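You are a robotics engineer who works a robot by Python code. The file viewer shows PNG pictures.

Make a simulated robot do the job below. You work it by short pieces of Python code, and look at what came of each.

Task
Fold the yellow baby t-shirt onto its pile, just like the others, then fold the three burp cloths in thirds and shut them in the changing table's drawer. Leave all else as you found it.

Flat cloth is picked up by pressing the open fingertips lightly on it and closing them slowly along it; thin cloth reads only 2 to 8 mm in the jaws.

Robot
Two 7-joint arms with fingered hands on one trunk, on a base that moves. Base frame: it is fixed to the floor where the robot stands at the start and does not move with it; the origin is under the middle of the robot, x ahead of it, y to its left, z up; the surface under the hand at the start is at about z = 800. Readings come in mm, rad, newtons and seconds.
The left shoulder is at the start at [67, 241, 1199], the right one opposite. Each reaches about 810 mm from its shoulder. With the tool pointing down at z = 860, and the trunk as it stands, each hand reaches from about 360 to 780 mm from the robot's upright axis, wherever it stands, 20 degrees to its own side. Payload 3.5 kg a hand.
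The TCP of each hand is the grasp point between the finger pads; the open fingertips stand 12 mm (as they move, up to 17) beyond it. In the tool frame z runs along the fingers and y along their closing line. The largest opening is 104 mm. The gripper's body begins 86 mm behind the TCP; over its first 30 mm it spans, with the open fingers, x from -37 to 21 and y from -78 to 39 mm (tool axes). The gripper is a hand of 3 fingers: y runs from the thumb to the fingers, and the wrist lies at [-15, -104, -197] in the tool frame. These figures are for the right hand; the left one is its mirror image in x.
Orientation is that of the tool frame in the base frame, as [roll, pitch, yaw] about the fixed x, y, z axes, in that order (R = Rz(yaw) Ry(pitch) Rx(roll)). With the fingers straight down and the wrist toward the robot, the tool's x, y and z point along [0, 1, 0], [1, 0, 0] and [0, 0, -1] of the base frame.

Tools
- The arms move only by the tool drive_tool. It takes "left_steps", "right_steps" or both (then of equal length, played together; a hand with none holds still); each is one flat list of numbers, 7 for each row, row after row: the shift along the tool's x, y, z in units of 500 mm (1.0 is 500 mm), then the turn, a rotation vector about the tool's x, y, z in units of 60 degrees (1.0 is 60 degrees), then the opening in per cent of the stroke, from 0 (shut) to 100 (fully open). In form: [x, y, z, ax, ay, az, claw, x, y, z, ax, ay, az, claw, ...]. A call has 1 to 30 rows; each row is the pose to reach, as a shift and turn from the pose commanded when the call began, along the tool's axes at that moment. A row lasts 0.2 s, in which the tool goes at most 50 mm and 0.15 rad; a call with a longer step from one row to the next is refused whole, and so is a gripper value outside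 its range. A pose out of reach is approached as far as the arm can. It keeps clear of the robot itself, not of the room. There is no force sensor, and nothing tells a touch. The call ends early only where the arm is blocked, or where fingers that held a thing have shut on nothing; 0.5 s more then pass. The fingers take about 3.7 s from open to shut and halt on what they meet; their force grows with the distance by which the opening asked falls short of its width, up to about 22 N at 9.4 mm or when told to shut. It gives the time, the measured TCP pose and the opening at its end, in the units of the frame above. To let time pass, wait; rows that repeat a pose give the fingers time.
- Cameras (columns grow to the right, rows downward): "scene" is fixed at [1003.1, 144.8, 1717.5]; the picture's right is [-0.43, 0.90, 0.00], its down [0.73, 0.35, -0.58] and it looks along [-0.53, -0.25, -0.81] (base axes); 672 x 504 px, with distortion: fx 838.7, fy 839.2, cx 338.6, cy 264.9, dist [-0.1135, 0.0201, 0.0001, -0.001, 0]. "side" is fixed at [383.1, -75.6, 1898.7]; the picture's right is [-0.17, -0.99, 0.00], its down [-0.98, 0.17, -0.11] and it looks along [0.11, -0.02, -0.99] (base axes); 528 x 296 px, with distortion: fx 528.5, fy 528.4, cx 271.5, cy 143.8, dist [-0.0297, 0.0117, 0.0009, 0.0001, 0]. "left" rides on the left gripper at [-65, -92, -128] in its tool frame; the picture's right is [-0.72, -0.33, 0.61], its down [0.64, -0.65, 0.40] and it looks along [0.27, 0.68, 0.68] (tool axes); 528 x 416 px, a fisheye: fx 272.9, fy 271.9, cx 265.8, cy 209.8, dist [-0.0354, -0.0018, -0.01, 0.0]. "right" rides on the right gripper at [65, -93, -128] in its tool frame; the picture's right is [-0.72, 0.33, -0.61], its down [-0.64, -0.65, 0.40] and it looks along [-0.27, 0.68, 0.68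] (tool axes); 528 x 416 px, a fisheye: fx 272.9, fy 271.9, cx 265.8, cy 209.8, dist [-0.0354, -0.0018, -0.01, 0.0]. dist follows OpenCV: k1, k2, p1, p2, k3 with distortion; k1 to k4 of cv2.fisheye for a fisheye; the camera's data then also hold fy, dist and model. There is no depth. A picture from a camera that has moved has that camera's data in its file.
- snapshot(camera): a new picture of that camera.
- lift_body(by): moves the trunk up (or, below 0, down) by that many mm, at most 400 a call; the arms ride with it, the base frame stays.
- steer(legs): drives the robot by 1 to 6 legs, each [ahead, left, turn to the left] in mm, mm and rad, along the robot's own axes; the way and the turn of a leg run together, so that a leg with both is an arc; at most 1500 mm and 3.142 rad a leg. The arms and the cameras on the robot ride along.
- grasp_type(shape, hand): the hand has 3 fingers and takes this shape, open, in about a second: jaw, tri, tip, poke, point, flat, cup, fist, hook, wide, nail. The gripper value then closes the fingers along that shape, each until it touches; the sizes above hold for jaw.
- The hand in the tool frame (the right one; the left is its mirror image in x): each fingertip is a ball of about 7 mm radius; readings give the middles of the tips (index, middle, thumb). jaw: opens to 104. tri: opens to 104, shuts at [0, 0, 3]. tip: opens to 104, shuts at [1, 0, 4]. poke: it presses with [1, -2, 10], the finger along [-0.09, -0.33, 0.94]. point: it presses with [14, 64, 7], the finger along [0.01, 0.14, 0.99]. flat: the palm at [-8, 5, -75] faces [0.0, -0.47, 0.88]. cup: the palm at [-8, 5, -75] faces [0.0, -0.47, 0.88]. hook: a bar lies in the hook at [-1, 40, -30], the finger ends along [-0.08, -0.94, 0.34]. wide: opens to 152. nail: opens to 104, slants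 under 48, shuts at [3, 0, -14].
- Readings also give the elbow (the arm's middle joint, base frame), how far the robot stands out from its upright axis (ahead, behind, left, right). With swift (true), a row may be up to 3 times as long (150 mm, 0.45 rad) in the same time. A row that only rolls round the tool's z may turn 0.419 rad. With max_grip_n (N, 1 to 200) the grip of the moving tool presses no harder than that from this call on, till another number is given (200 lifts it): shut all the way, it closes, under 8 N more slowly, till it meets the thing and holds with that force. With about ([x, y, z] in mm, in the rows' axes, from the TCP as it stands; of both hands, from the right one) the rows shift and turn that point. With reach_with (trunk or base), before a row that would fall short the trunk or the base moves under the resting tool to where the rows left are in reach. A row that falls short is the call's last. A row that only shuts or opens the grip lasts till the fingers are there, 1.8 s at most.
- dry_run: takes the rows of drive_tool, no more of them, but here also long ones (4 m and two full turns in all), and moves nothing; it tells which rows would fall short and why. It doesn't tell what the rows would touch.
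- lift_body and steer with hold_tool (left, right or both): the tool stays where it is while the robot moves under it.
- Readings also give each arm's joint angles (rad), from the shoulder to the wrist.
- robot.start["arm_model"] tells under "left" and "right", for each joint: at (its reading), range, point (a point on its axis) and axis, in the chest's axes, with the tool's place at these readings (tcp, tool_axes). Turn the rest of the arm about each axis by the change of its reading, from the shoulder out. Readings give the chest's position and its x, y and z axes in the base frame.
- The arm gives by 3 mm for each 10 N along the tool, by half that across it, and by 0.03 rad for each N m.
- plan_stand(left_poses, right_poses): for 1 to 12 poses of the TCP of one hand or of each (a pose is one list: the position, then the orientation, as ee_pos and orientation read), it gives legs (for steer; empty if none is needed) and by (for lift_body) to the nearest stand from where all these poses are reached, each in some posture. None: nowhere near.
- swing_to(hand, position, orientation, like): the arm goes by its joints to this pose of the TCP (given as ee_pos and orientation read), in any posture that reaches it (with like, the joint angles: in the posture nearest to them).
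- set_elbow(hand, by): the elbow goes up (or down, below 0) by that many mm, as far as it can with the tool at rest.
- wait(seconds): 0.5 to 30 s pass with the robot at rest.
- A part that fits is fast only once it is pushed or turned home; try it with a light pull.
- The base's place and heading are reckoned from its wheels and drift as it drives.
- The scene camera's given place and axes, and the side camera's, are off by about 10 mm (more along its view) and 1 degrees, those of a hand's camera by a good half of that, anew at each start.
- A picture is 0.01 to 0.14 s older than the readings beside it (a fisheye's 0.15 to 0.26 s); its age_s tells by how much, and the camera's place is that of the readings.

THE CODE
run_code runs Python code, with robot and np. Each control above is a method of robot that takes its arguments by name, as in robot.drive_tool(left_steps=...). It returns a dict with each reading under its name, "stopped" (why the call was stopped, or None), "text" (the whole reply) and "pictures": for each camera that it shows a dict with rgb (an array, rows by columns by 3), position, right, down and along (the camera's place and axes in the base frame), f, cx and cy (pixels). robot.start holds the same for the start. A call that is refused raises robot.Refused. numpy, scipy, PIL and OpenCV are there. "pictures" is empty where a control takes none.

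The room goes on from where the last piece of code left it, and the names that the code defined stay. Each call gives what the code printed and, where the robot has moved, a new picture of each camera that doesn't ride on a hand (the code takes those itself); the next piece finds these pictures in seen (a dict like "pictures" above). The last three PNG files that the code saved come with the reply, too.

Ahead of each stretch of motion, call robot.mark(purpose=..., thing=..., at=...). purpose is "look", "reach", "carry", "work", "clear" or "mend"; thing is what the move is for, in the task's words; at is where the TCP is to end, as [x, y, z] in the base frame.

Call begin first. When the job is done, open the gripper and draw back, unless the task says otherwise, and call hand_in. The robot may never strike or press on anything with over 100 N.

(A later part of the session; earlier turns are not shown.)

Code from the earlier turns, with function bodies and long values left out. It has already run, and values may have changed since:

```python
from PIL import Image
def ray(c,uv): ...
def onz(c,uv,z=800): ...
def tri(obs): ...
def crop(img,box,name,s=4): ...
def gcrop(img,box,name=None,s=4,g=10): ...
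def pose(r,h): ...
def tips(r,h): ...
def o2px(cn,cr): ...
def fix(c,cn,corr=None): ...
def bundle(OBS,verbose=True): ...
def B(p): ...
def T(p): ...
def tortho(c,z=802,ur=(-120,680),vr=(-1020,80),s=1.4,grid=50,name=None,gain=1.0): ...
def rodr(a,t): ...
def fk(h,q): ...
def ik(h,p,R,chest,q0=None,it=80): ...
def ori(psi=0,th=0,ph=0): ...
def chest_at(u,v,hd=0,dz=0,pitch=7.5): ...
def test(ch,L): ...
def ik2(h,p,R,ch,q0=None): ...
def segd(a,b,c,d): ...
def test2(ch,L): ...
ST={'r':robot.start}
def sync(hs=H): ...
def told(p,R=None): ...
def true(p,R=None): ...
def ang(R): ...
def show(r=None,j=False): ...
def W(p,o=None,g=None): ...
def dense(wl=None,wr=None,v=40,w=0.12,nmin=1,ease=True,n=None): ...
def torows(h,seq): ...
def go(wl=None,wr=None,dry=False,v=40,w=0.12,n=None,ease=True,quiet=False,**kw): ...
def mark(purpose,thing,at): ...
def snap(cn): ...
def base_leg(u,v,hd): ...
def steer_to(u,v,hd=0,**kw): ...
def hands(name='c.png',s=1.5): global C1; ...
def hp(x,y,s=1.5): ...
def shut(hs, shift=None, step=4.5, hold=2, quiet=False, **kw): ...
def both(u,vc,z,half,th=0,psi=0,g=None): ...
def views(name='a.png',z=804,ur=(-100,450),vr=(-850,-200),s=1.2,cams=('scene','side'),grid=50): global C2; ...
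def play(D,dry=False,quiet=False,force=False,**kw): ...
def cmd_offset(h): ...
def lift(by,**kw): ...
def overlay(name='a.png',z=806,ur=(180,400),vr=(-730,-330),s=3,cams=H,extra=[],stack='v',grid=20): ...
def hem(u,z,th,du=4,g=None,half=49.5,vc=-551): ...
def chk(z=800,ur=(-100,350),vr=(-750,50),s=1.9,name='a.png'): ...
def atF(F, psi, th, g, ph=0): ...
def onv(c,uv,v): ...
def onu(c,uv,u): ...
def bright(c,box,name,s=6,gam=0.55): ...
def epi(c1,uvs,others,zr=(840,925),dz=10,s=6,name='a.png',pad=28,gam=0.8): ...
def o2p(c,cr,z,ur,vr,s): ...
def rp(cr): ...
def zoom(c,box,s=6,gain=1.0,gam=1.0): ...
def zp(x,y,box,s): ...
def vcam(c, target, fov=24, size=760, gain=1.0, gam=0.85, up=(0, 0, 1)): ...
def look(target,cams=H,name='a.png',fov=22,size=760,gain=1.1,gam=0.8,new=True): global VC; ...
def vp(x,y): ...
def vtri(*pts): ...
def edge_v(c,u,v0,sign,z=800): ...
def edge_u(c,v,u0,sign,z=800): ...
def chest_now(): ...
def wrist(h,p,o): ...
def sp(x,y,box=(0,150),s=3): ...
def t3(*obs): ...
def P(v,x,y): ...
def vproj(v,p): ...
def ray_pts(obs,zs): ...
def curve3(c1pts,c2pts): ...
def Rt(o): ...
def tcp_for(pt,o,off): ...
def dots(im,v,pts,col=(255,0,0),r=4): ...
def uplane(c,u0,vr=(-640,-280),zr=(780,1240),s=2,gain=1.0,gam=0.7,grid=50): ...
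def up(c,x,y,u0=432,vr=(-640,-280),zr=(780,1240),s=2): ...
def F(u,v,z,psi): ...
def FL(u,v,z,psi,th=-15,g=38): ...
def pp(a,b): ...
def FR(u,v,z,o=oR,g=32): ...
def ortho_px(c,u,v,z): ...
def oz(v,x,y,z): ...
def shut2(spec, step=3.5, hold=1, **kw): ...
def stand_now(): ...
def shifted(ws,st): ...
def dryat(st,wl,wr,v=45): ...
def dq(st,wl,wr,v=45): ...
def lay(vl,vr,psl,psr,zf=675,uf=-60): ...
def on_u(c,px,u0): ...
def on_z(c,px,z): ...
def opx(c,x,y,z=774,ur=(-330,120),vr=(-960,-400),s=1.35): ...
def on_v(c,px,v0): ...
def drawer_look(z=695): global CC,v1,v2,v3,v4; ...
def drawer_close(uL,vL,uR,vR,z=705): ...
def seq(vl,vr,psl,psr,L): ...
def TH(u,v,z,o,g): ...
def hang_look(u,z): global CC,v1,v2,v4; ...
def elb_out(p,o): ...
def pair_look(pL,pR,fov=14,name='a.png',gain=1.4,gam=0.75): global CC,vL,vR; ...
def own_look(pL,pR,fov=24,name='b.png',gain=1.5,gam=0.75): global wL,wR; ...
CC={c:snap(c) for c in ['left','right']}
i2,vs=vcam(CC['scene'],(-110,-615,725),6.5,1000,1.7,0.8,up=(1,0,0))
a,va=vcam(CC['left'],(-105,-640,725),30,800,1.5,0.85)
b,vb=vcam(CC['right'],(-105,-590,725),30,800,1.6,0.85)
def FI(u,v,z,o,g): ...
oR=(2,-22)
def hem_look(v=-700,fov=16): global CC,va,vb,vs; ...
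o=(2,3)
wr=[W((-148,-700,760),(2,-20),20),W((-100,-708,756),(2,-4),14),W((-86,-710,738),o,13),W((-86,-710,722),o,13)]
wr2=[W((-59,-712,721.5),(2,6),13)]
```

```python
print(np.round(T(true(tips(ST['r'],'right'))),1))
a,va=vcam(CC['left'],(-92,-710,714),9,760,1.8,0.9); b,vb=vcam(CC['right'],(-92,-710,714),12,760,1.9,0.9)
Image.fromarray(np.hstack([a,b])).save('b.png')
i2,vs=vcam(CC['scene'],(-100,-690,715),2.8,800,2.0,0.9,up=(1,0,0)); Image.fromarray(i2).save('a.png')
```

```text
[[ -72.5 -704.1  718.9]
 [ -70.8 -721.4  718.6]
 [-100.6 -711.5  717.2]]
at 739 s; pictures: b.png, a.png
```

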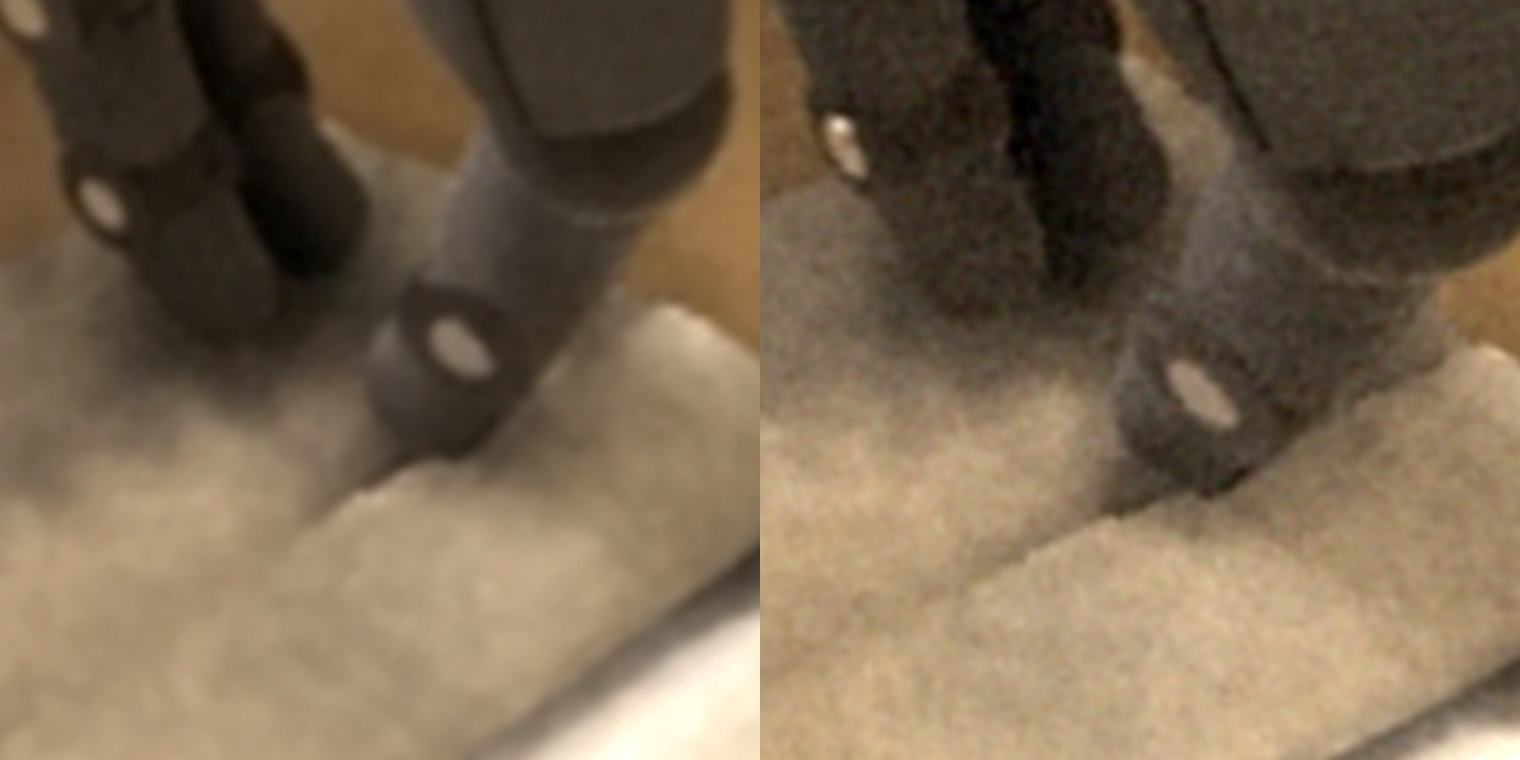

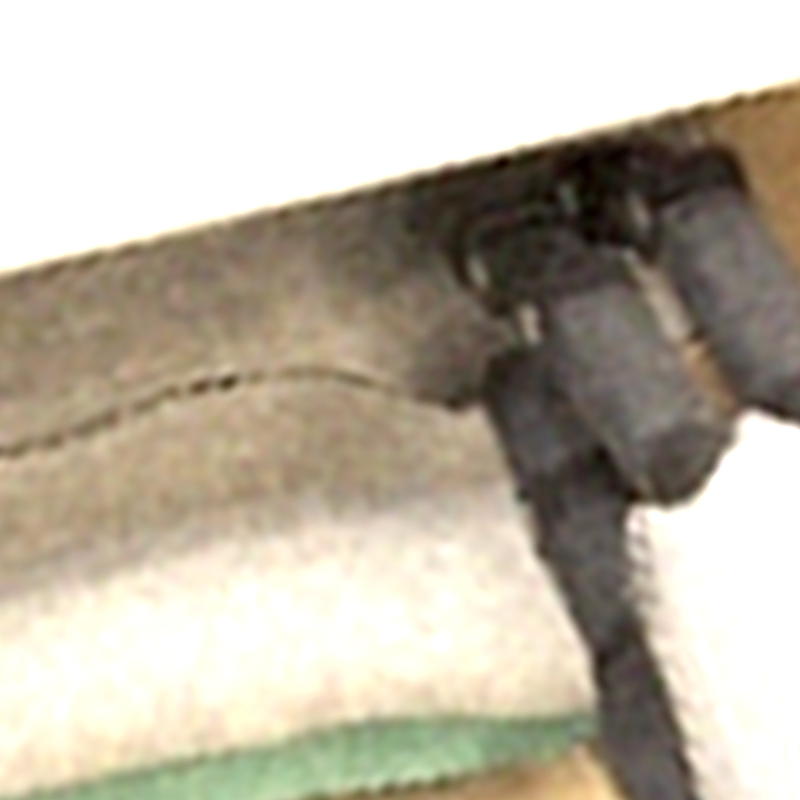

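```python
oR=(2,-20)
wr=[W((-90,-708,738),(2,-4),18),FI(-89.5,-706.5,729,oR,36),FI(-90,-706.5,715.7,oR,36),FI(-105,-706.5,715.7,oR,33)]
print(dq(stand_now(),None,wr))
mark('mend','grey burp cloth',wr[-1][0])
go(None,wr,v=[7,6,5,4])
hem_look(-700,14)
```

```text
OK
t 742.1 stopped None base [-67.3, -228.9, 0.135] chest [-16.0, -220.5, 1191.6]
  left [-133.7 -523.   769.5] [-9.  -7.9  0. ] open 49.2 err [ 0.3  0.  -0.5] tipz [761.3 760.8 771.3] elb [-215. -217.  951.]
  right [-125.9 -704.8  726.9] [  1.8 -19.9  -0.1] open 32.0 err [ 0.1 -0.1 -0.1] tipz [714.7 715.  732.2] elb [-242. -943. 1093.]
at 742 s; pictures: scene, side, b.png, a.png
```

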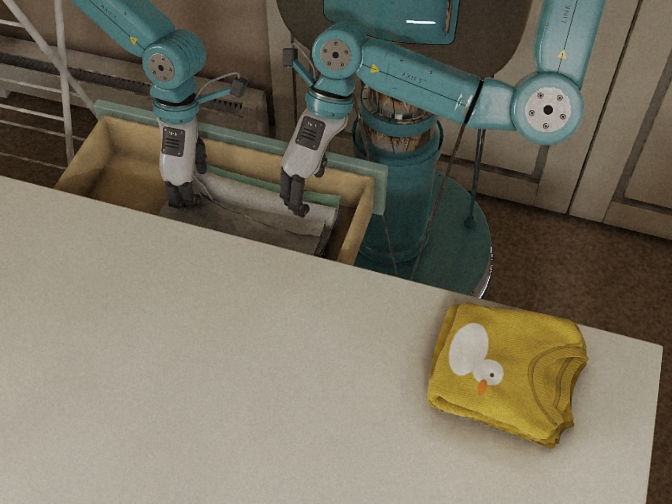

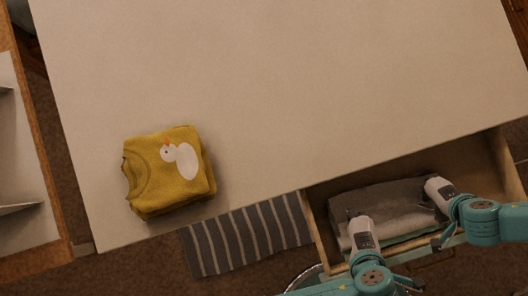

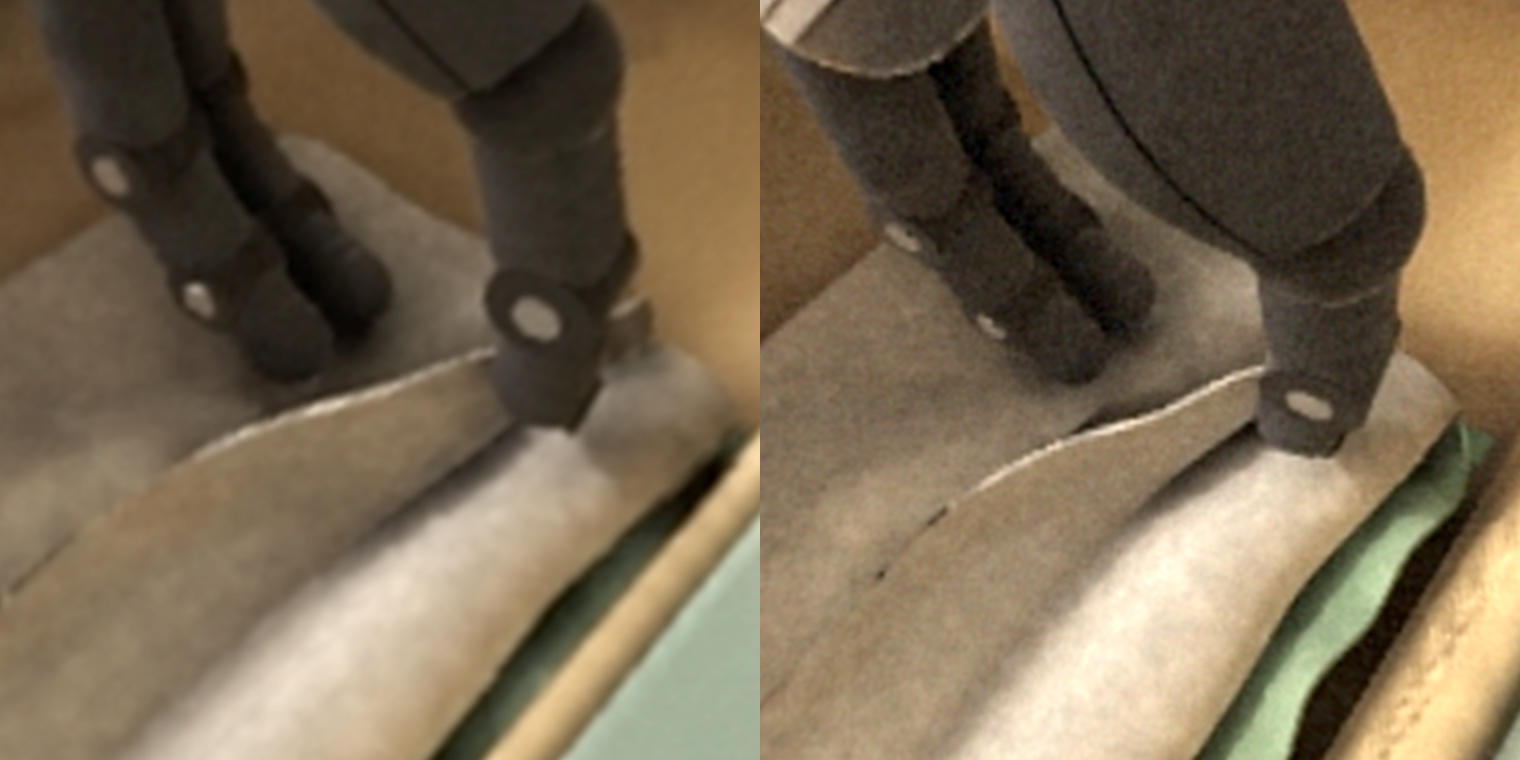

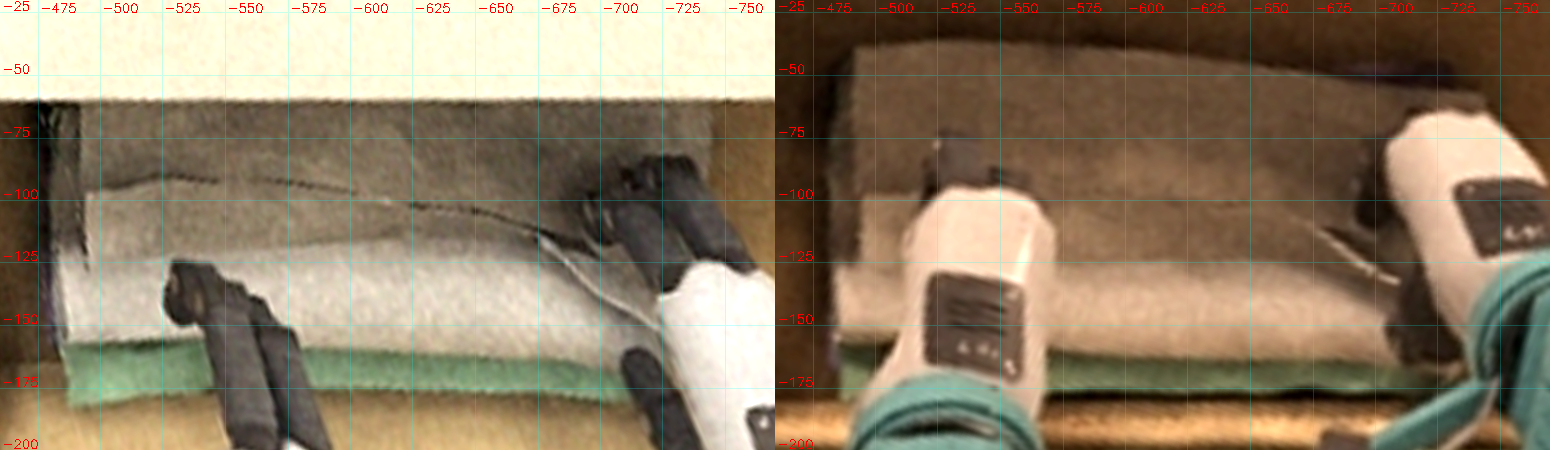

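```python
def FIL(u,v,z,o,g): return W(tcp_for((u,v,z),o,(2.5,7+0.5*g,3.5)),o,g)
oL=(-20,-23)
wl=[FIL(-86,-542,735,(-18,-20),38),FIL(-86,-542,711,oL,36),FIL(-103,-542,710.5,oL,34)]
print([np.round(w[0]) for w in wl]); print(dq(stand_now(),wl,None))
```

```text
[array([-109., -537.,  747.]), array([-107., -537.,  724.]), array([-123., -537.,  723.])]
OK
at 742 s; pictures: scene, side
```

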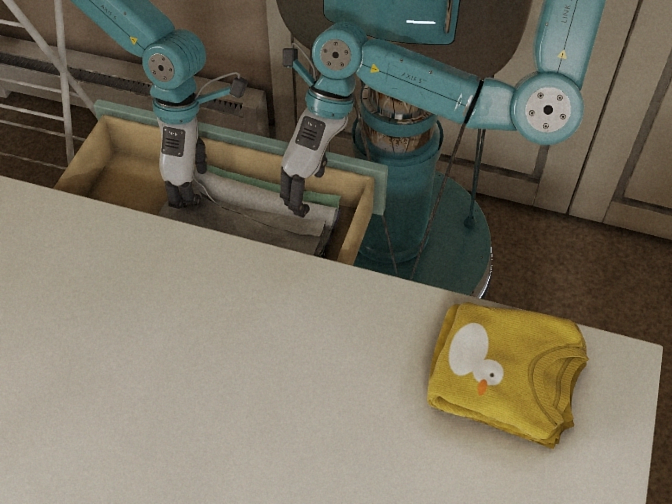

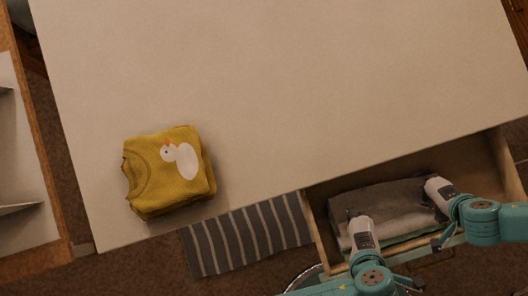

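```python
mark('mend','grey burp cloth',wl[-1][0])
go(wl,None,v=[10,6,4])
def hem_look2(fov=17,pl=(-122,-540,716),pr=(-122,-705,718)):
    global CC,va,vb,vc1,vd
    CC={c:snap(c) for c in ['left','right','scene','side']}
    a,va=vcam(CC['right'],pl,fov,760,1.6,0.85); b,vb=vcam(CC['left'],pr,fov,760,1.6,0.85)
    Image.fromarray(np.hstack([a,b])).save('b.png')
    a,vc1=vcam(CC['left'],(pl[0],pl[1]-25,pl[2]),fov+10,760,1.6,0.85); b,vd=vcam(CC['right'],(pr[0],pr[1]+25,pr[2]),fov+10,760,1.6,0.85)
    Image.fromarray(np.hstack([a,b])).save('c.png')
    im=np.hstack([tortho(CC[c],z=712,ur=(-200,-20),vr=(-770,-460),s=2.5,grid=25,gain=1.7) for c in ('scene','side')])
    Image.fromarray(im).save('a.png')
hem_look2()
```

```text
t 745.1 stopped None base [-67.3, -228.9, 0.135] chest [-15.7, -220.5, 1190.6]
  left [-122.7 -536.9  723. ] [-19.8 -23.    0.3] open 35.0 err [ 0.6  0.4 -0.1] tipz [709.9 709.7 730.7] elb [-202. -245.  962.]
  right [-125.9 -704.6  727. ] [  1.8 -19.9  -0.1] open 32.0 err [ 0.1  0.1 -0. ] tipz [714.8 715.1 732.3] elb [-242. -944. 1093.]
at 745 s; pictures: scene, side, b.png, c.png, a.png
```

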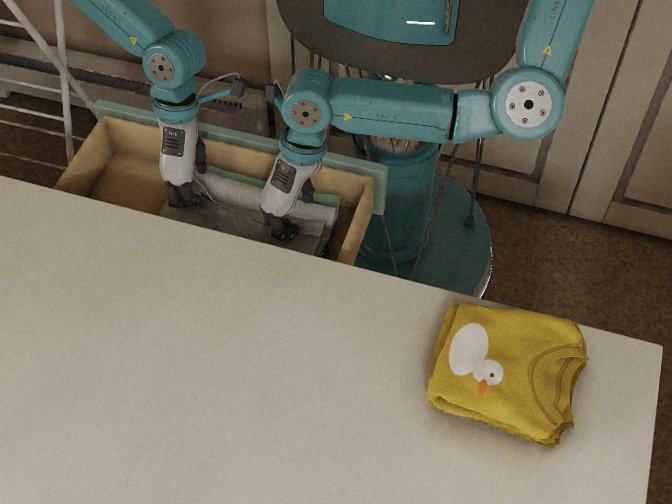

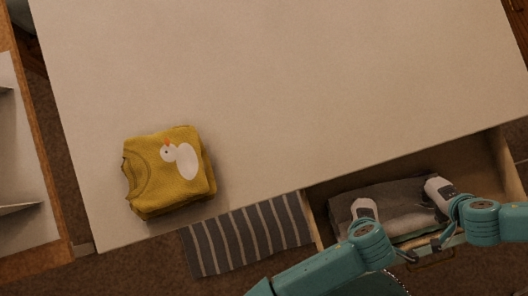

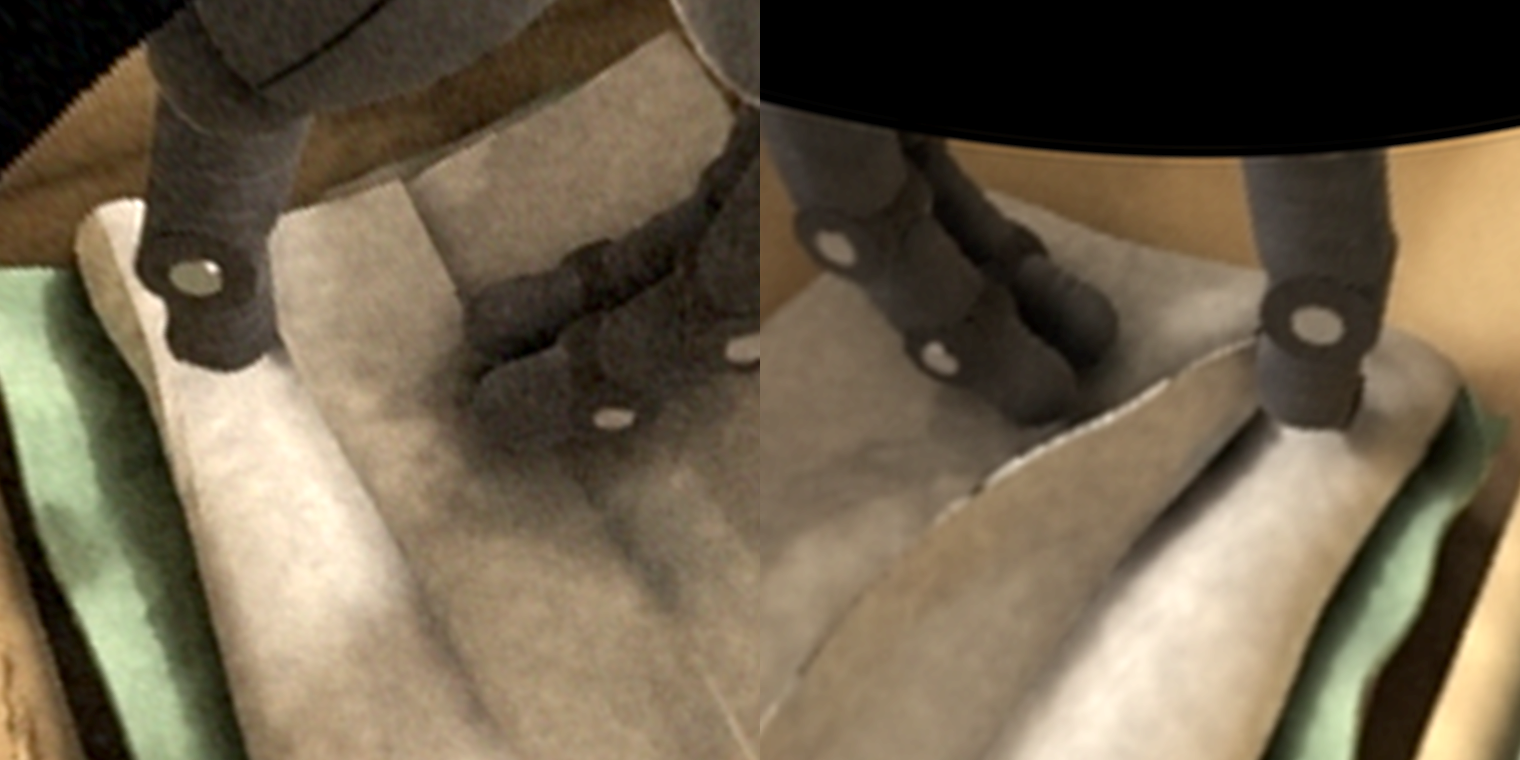

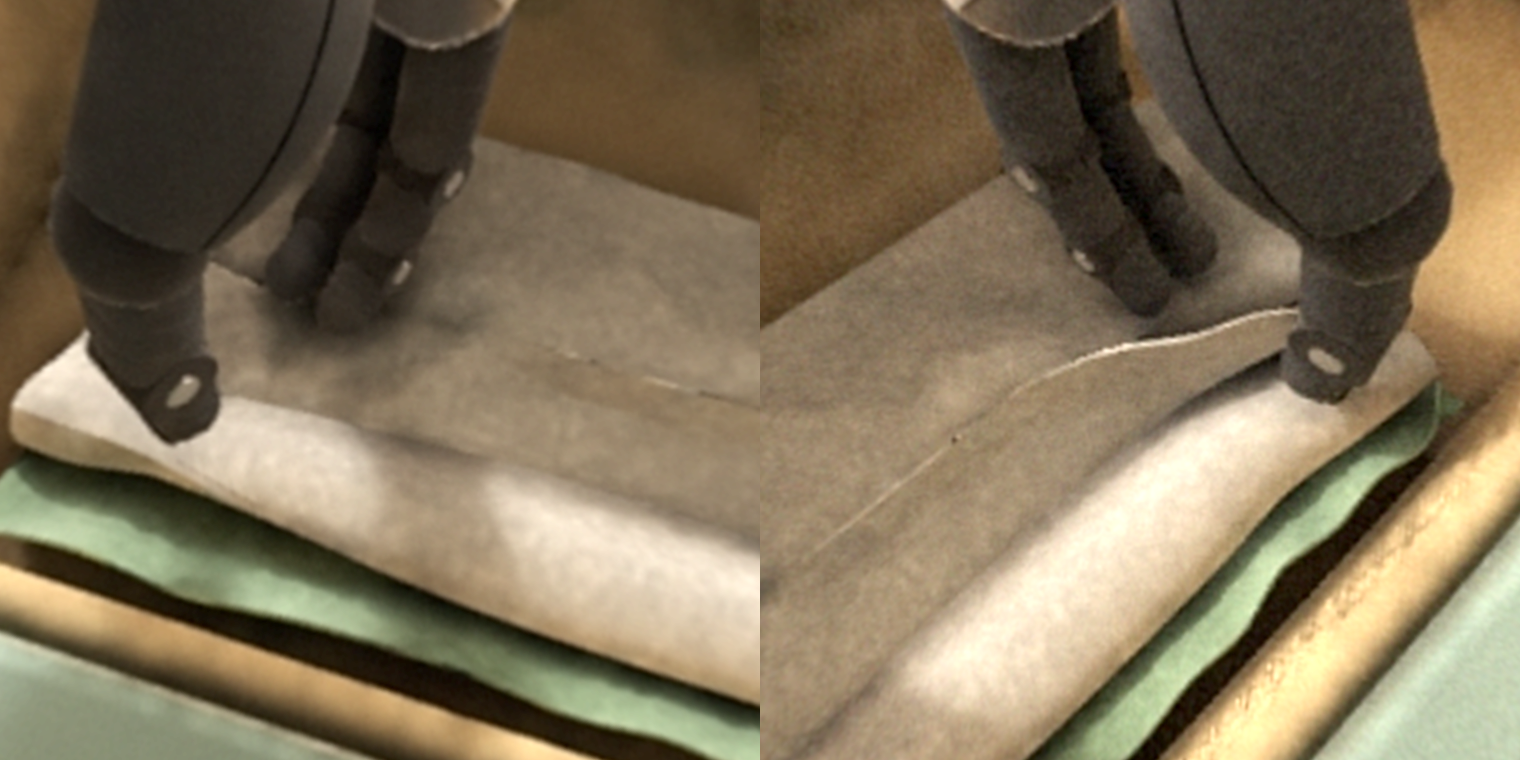

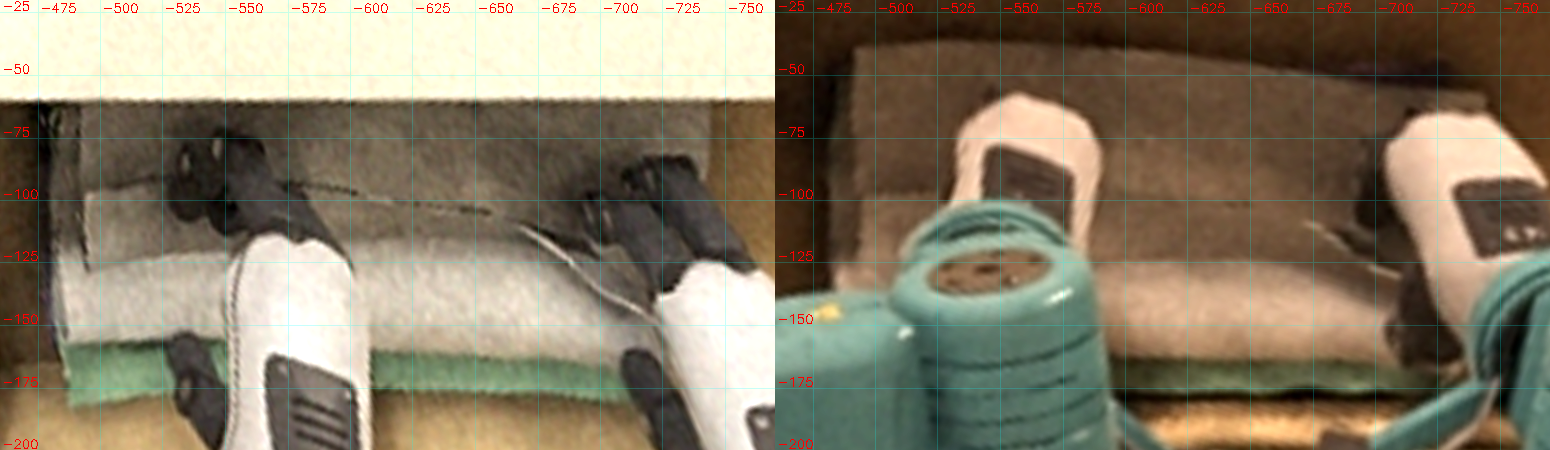

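```python
i2,vs=vcam(CC['scene'],(-120,-690,715),2.8,760,1.9,0.9,up=(1,0,0))
i3,vsd=vcam(CC['side'],(-120,-690,715),3.0,760,2.6,0.9,up=(1,0,0))
Image.fromarray(np.hstack([i2,i3])).save('a.png')
a,va=vcam(CC['right'],(-120,-690,716),13,760,1.9,1.0,up=(1,0,0)); b,vb=vcam(CC['left'],(-120,-700,716),11,760,1.8,1.0,up=(1,0,0))
Image.fromarray(np.hstack([a,b])).save('b.png')
```

```text
at 745 s; pictures: a.png, b.png
```

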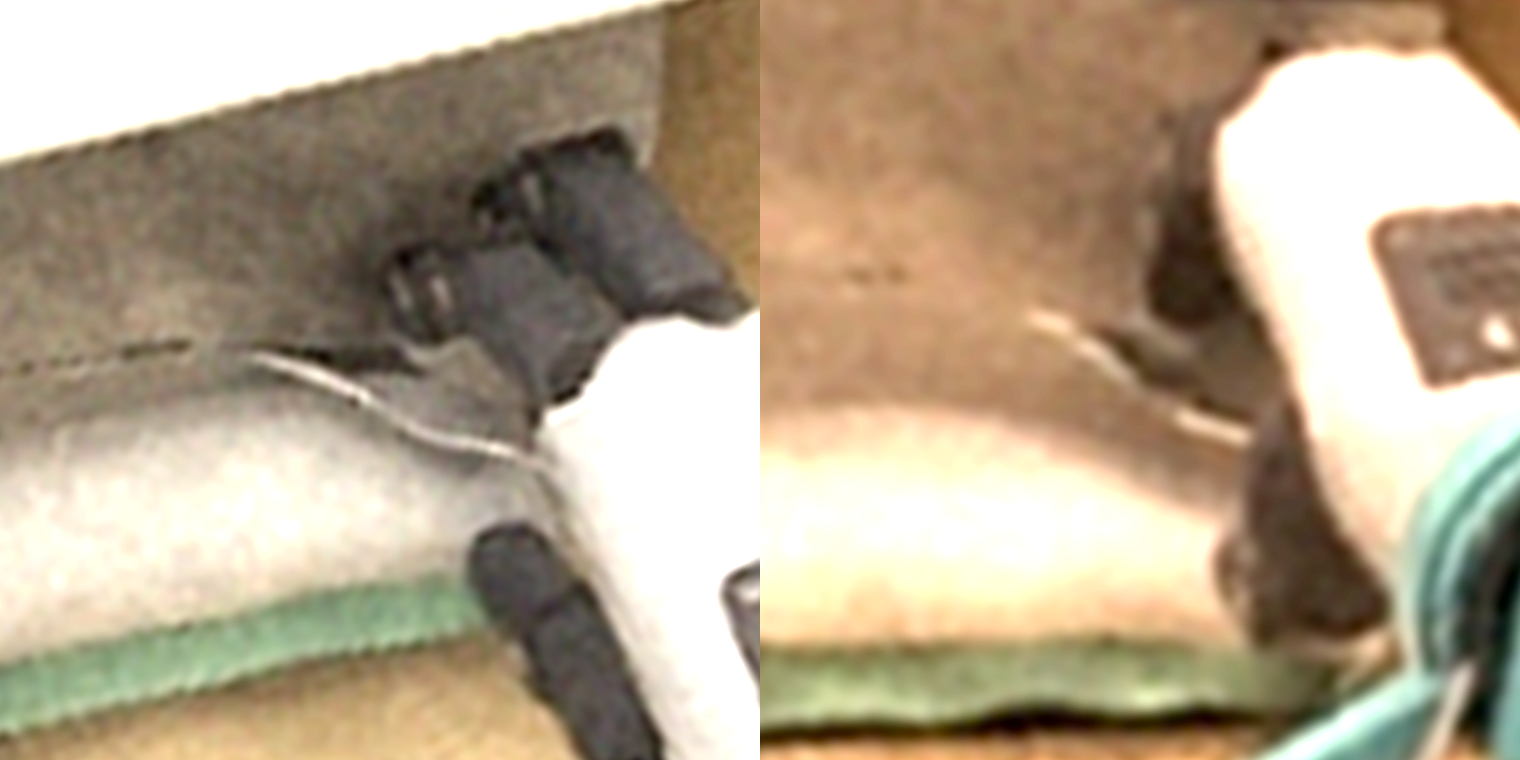

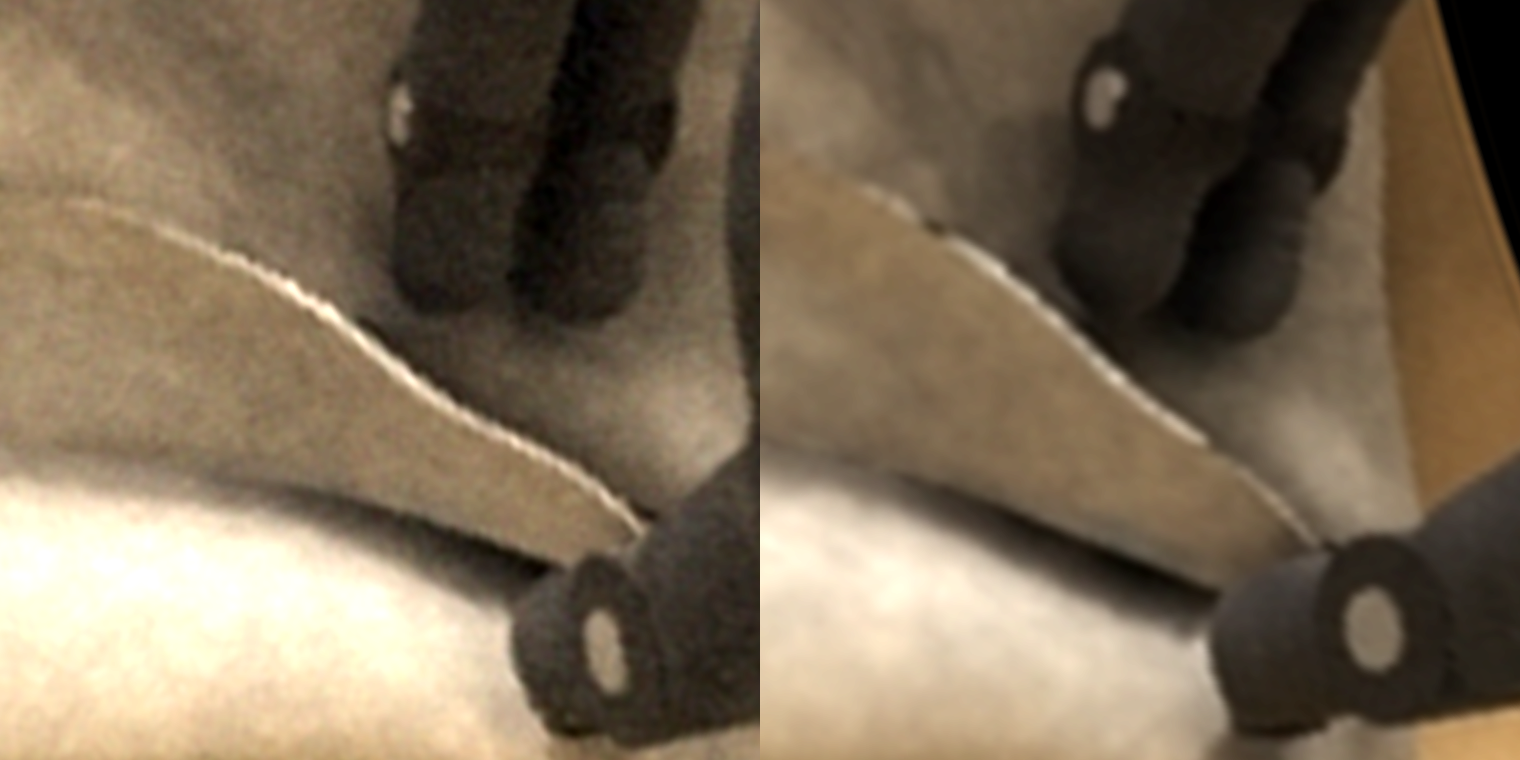

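```python
def FT(h,uf,v,zf,ut,zt,psi):
    d=(uf-ut)/np.cos(np.radians(psi)); dz=zt-zf
    sep=np.hypot(d,dz); th=-np.degrees(np.arctan2(dz,d))+np.degrees(np.arctan2(0.9,sep)); g=(sep-14.6)/1.005
    return (FIL if h=='left' else FI)(uf,v,zf,(psi,round(th,1)),round(g,1))
wl=[FT('left',-108,-542,710,-157,731,-20),FT('left',-108,-542,706.5,-157,728.5,-20),FT('left',-126,-542,708,-166,729,-20)]
print([(np.round(w[0]),w[1],w[2]) for w in wl]); print(dq(stand_now(),wl,None))
mark('mend','grey burp cloth',wl[-1][0])
go(wl,None,v=[4,3,4])
hem_look2()
```

```text
[(array([-132., -536.,  723.]), (-20, np.float64(-21.0)), np.float64(41.4)), (array([-132., -536.,  720.]), (-20, np.float64(-22.0)), np.float64(41.8)), (array([-145., -538.,  721.]), (-20, np.float64(-25.2)), np.float64(32.7))]
OK
t 747.2 stopped None base [-67.3, -228.9, 0.135] chest [-15.6, -220.4, 1190.6]
  left [-144.7 -537.3  721.3] [-20.  -25.1  -0.1] open 33.4 err [0.6 0.3 0.2] tipz [707.5 707.7 728.7] elb [-209. -245.  956.]
  right [-125.9 -704.5  727. ] [  1.8 -19.9  -0.1] open 32.0 err [ 0.1  0.2 -0. ] tipz [714.8 715.1 732.3] elb [-242. -944. 1093.]
at 747 s; pictures: scene, side, b.png, c.png, a.png
```

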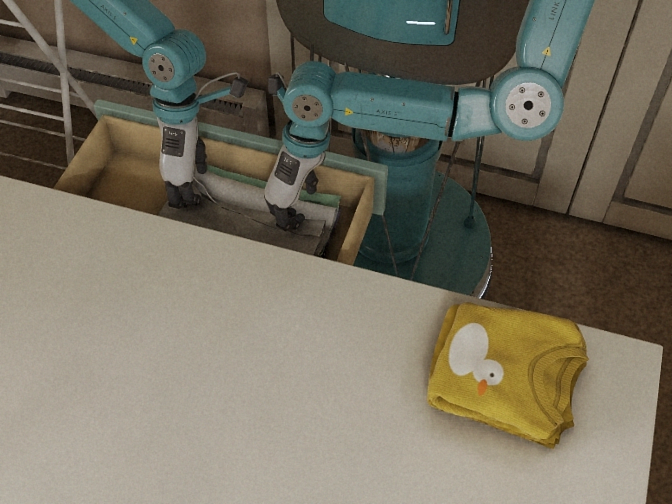

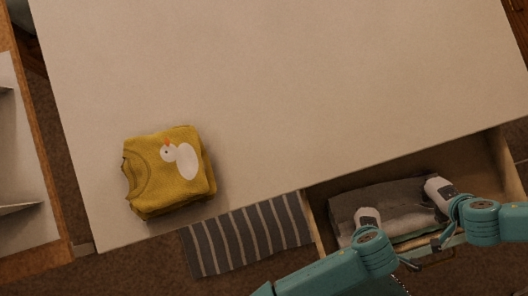

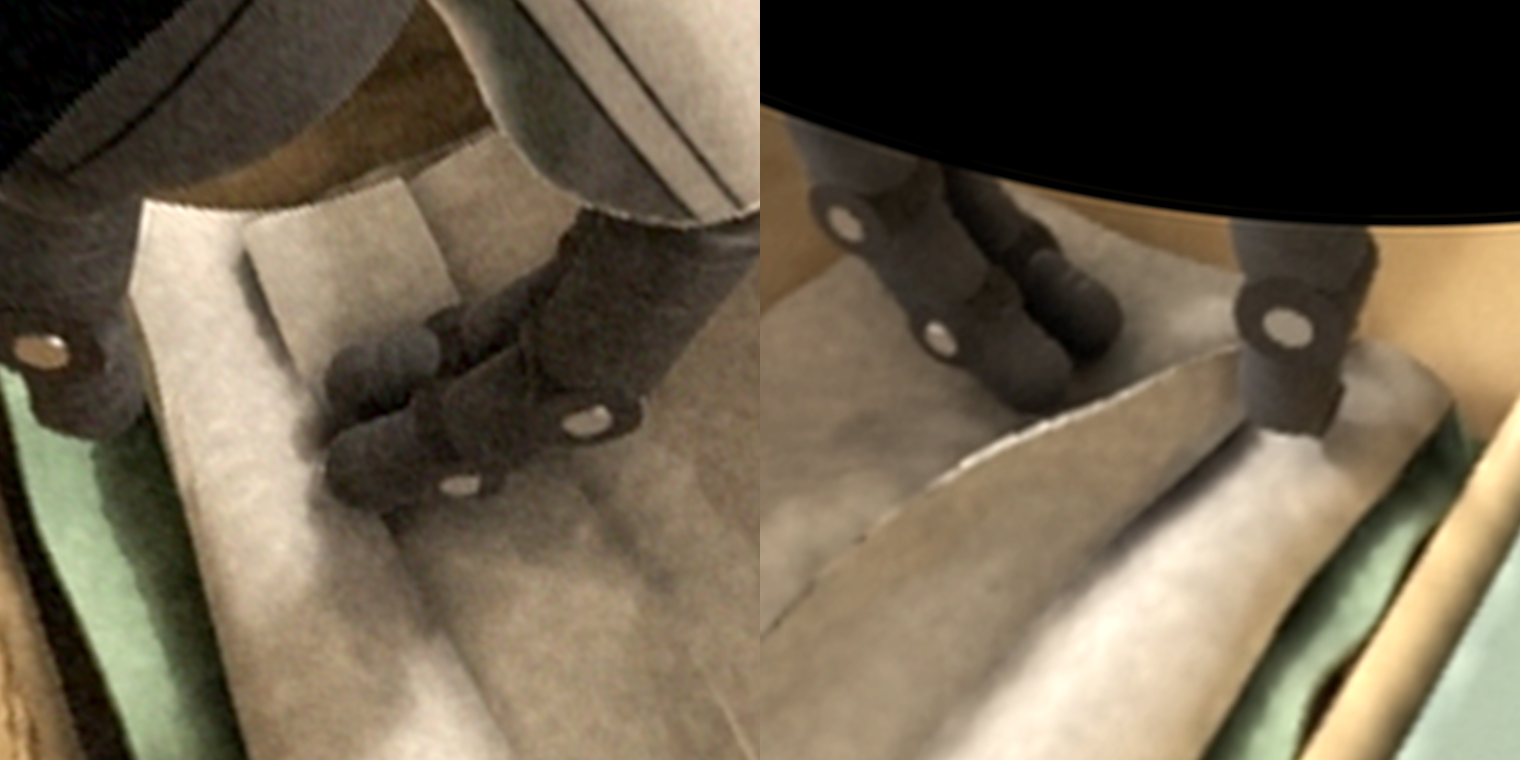

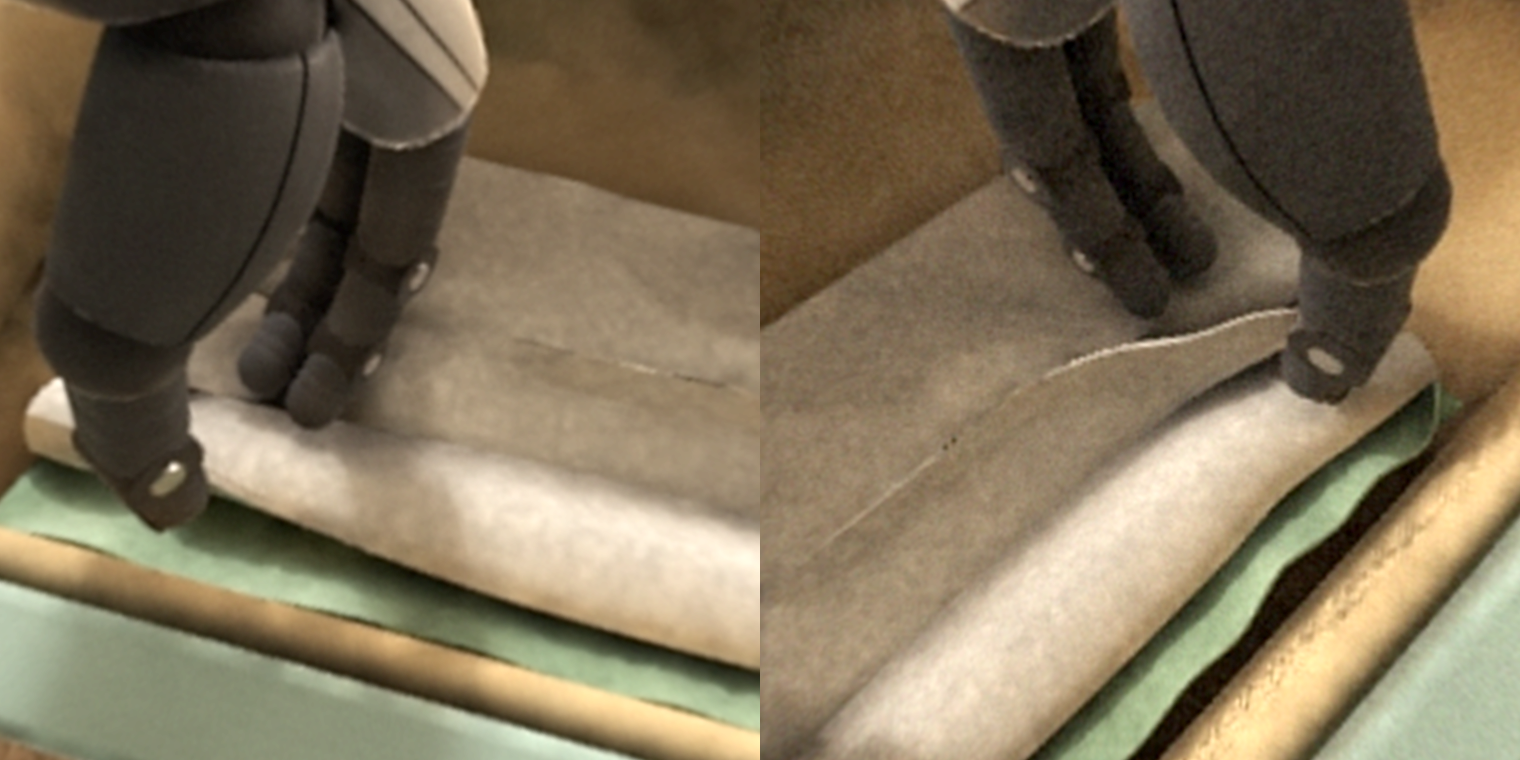

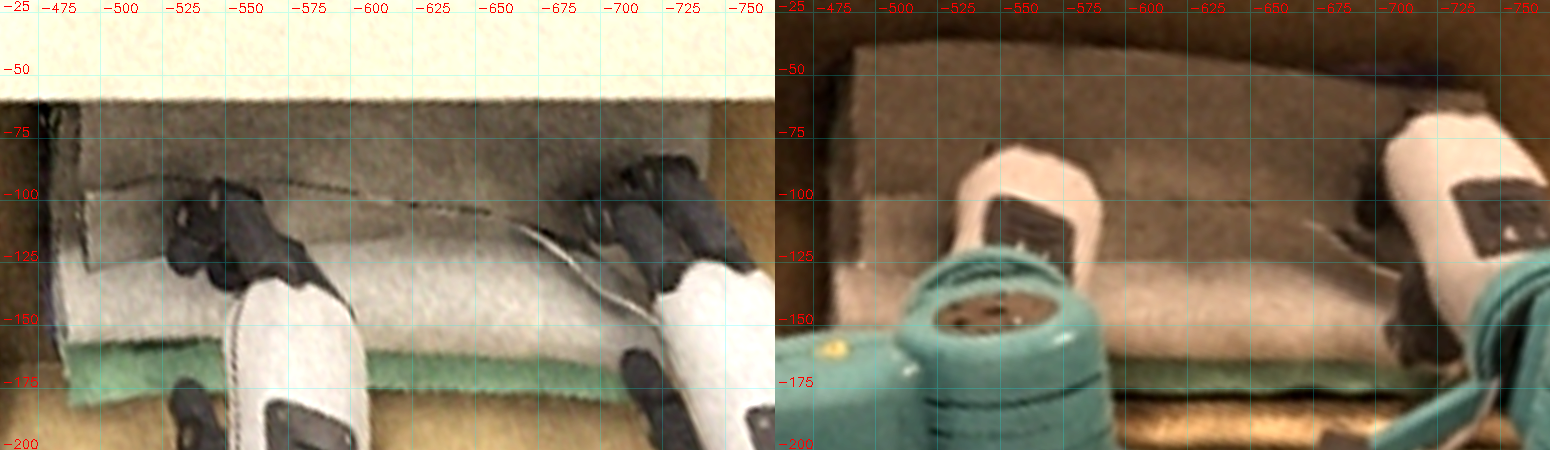

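```python
wr=[FT('right',-109,-708,723,-156,740,2),FT('right',-126,-712,724,-167,741,2),FT('right',-129,-713,715,-169,733,2)]
print([(np.round(w[0]),w[1],w[2]) for w in wr]); print(dq(stand_now(),None,wr))
mark('mend','grey burp cloth',wr[-1][0])
go(None,wr,v=[4,5,3])
def r_look(p=(-140,-712,720),fov=12):
    global CC,va,vb,vs,vsd
    CC={c:snap(c) for c in ['left','right','scene','side']}
    i2,vs=vcam(CC['scene'],(p[0]+10,p[1]+40,p[2]),4,760,1.9,0.9,up=(1,0,0))
    i3,vsd=vcam(CC['side'],(p[0]+20,p[1]+40,p[2]),4.4,760,2.4,0.9,up=(1,0,0))
    Image.fromarray(np.hstack([i2,i3])).save('a.png')
    a,va=vcam(CC['left'],p,fov,760,1.7,0.9); b,vb=vcam(CC['right'],p,fov+5,760,1.8,0.9)
    Image.fromarray(np.hstack([a,b])).save('b.png')
r_look()
```

```text
[(array([-131., -706.,  734.]), (2, np.float64(-18.8)), np.float64(35.2)), (array([-145., -710.,  735.]), (2, np.float64(-21.3)), np.float64(29.7)), (array([-148., -711.,  727.]), (2, np.float64(-23.0)), np.float64(29.1))]
OK
t 749.5 stopped None base [-67.3, -228.9, 0.135] chest [-15.6, -220.5, 1190.6]
  left [-144.6 -537.2  721.2] [-20.  -25.1  -0.1] open 33.6 err [0.7 0.4 0.1] tipz [707.4 707.6 728.6] elb [-209. -245.  956.]
  right [-147.2 -711.7  725.8] [  1.9 -23.   -0. ] open 30.1 err [ 0.3 -0.5 -0.8] tipz [713.5 713.  731.9] elb [-250. -950. 1095.]
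at 750 s; pictures: scene, side, a.png, b.png
```

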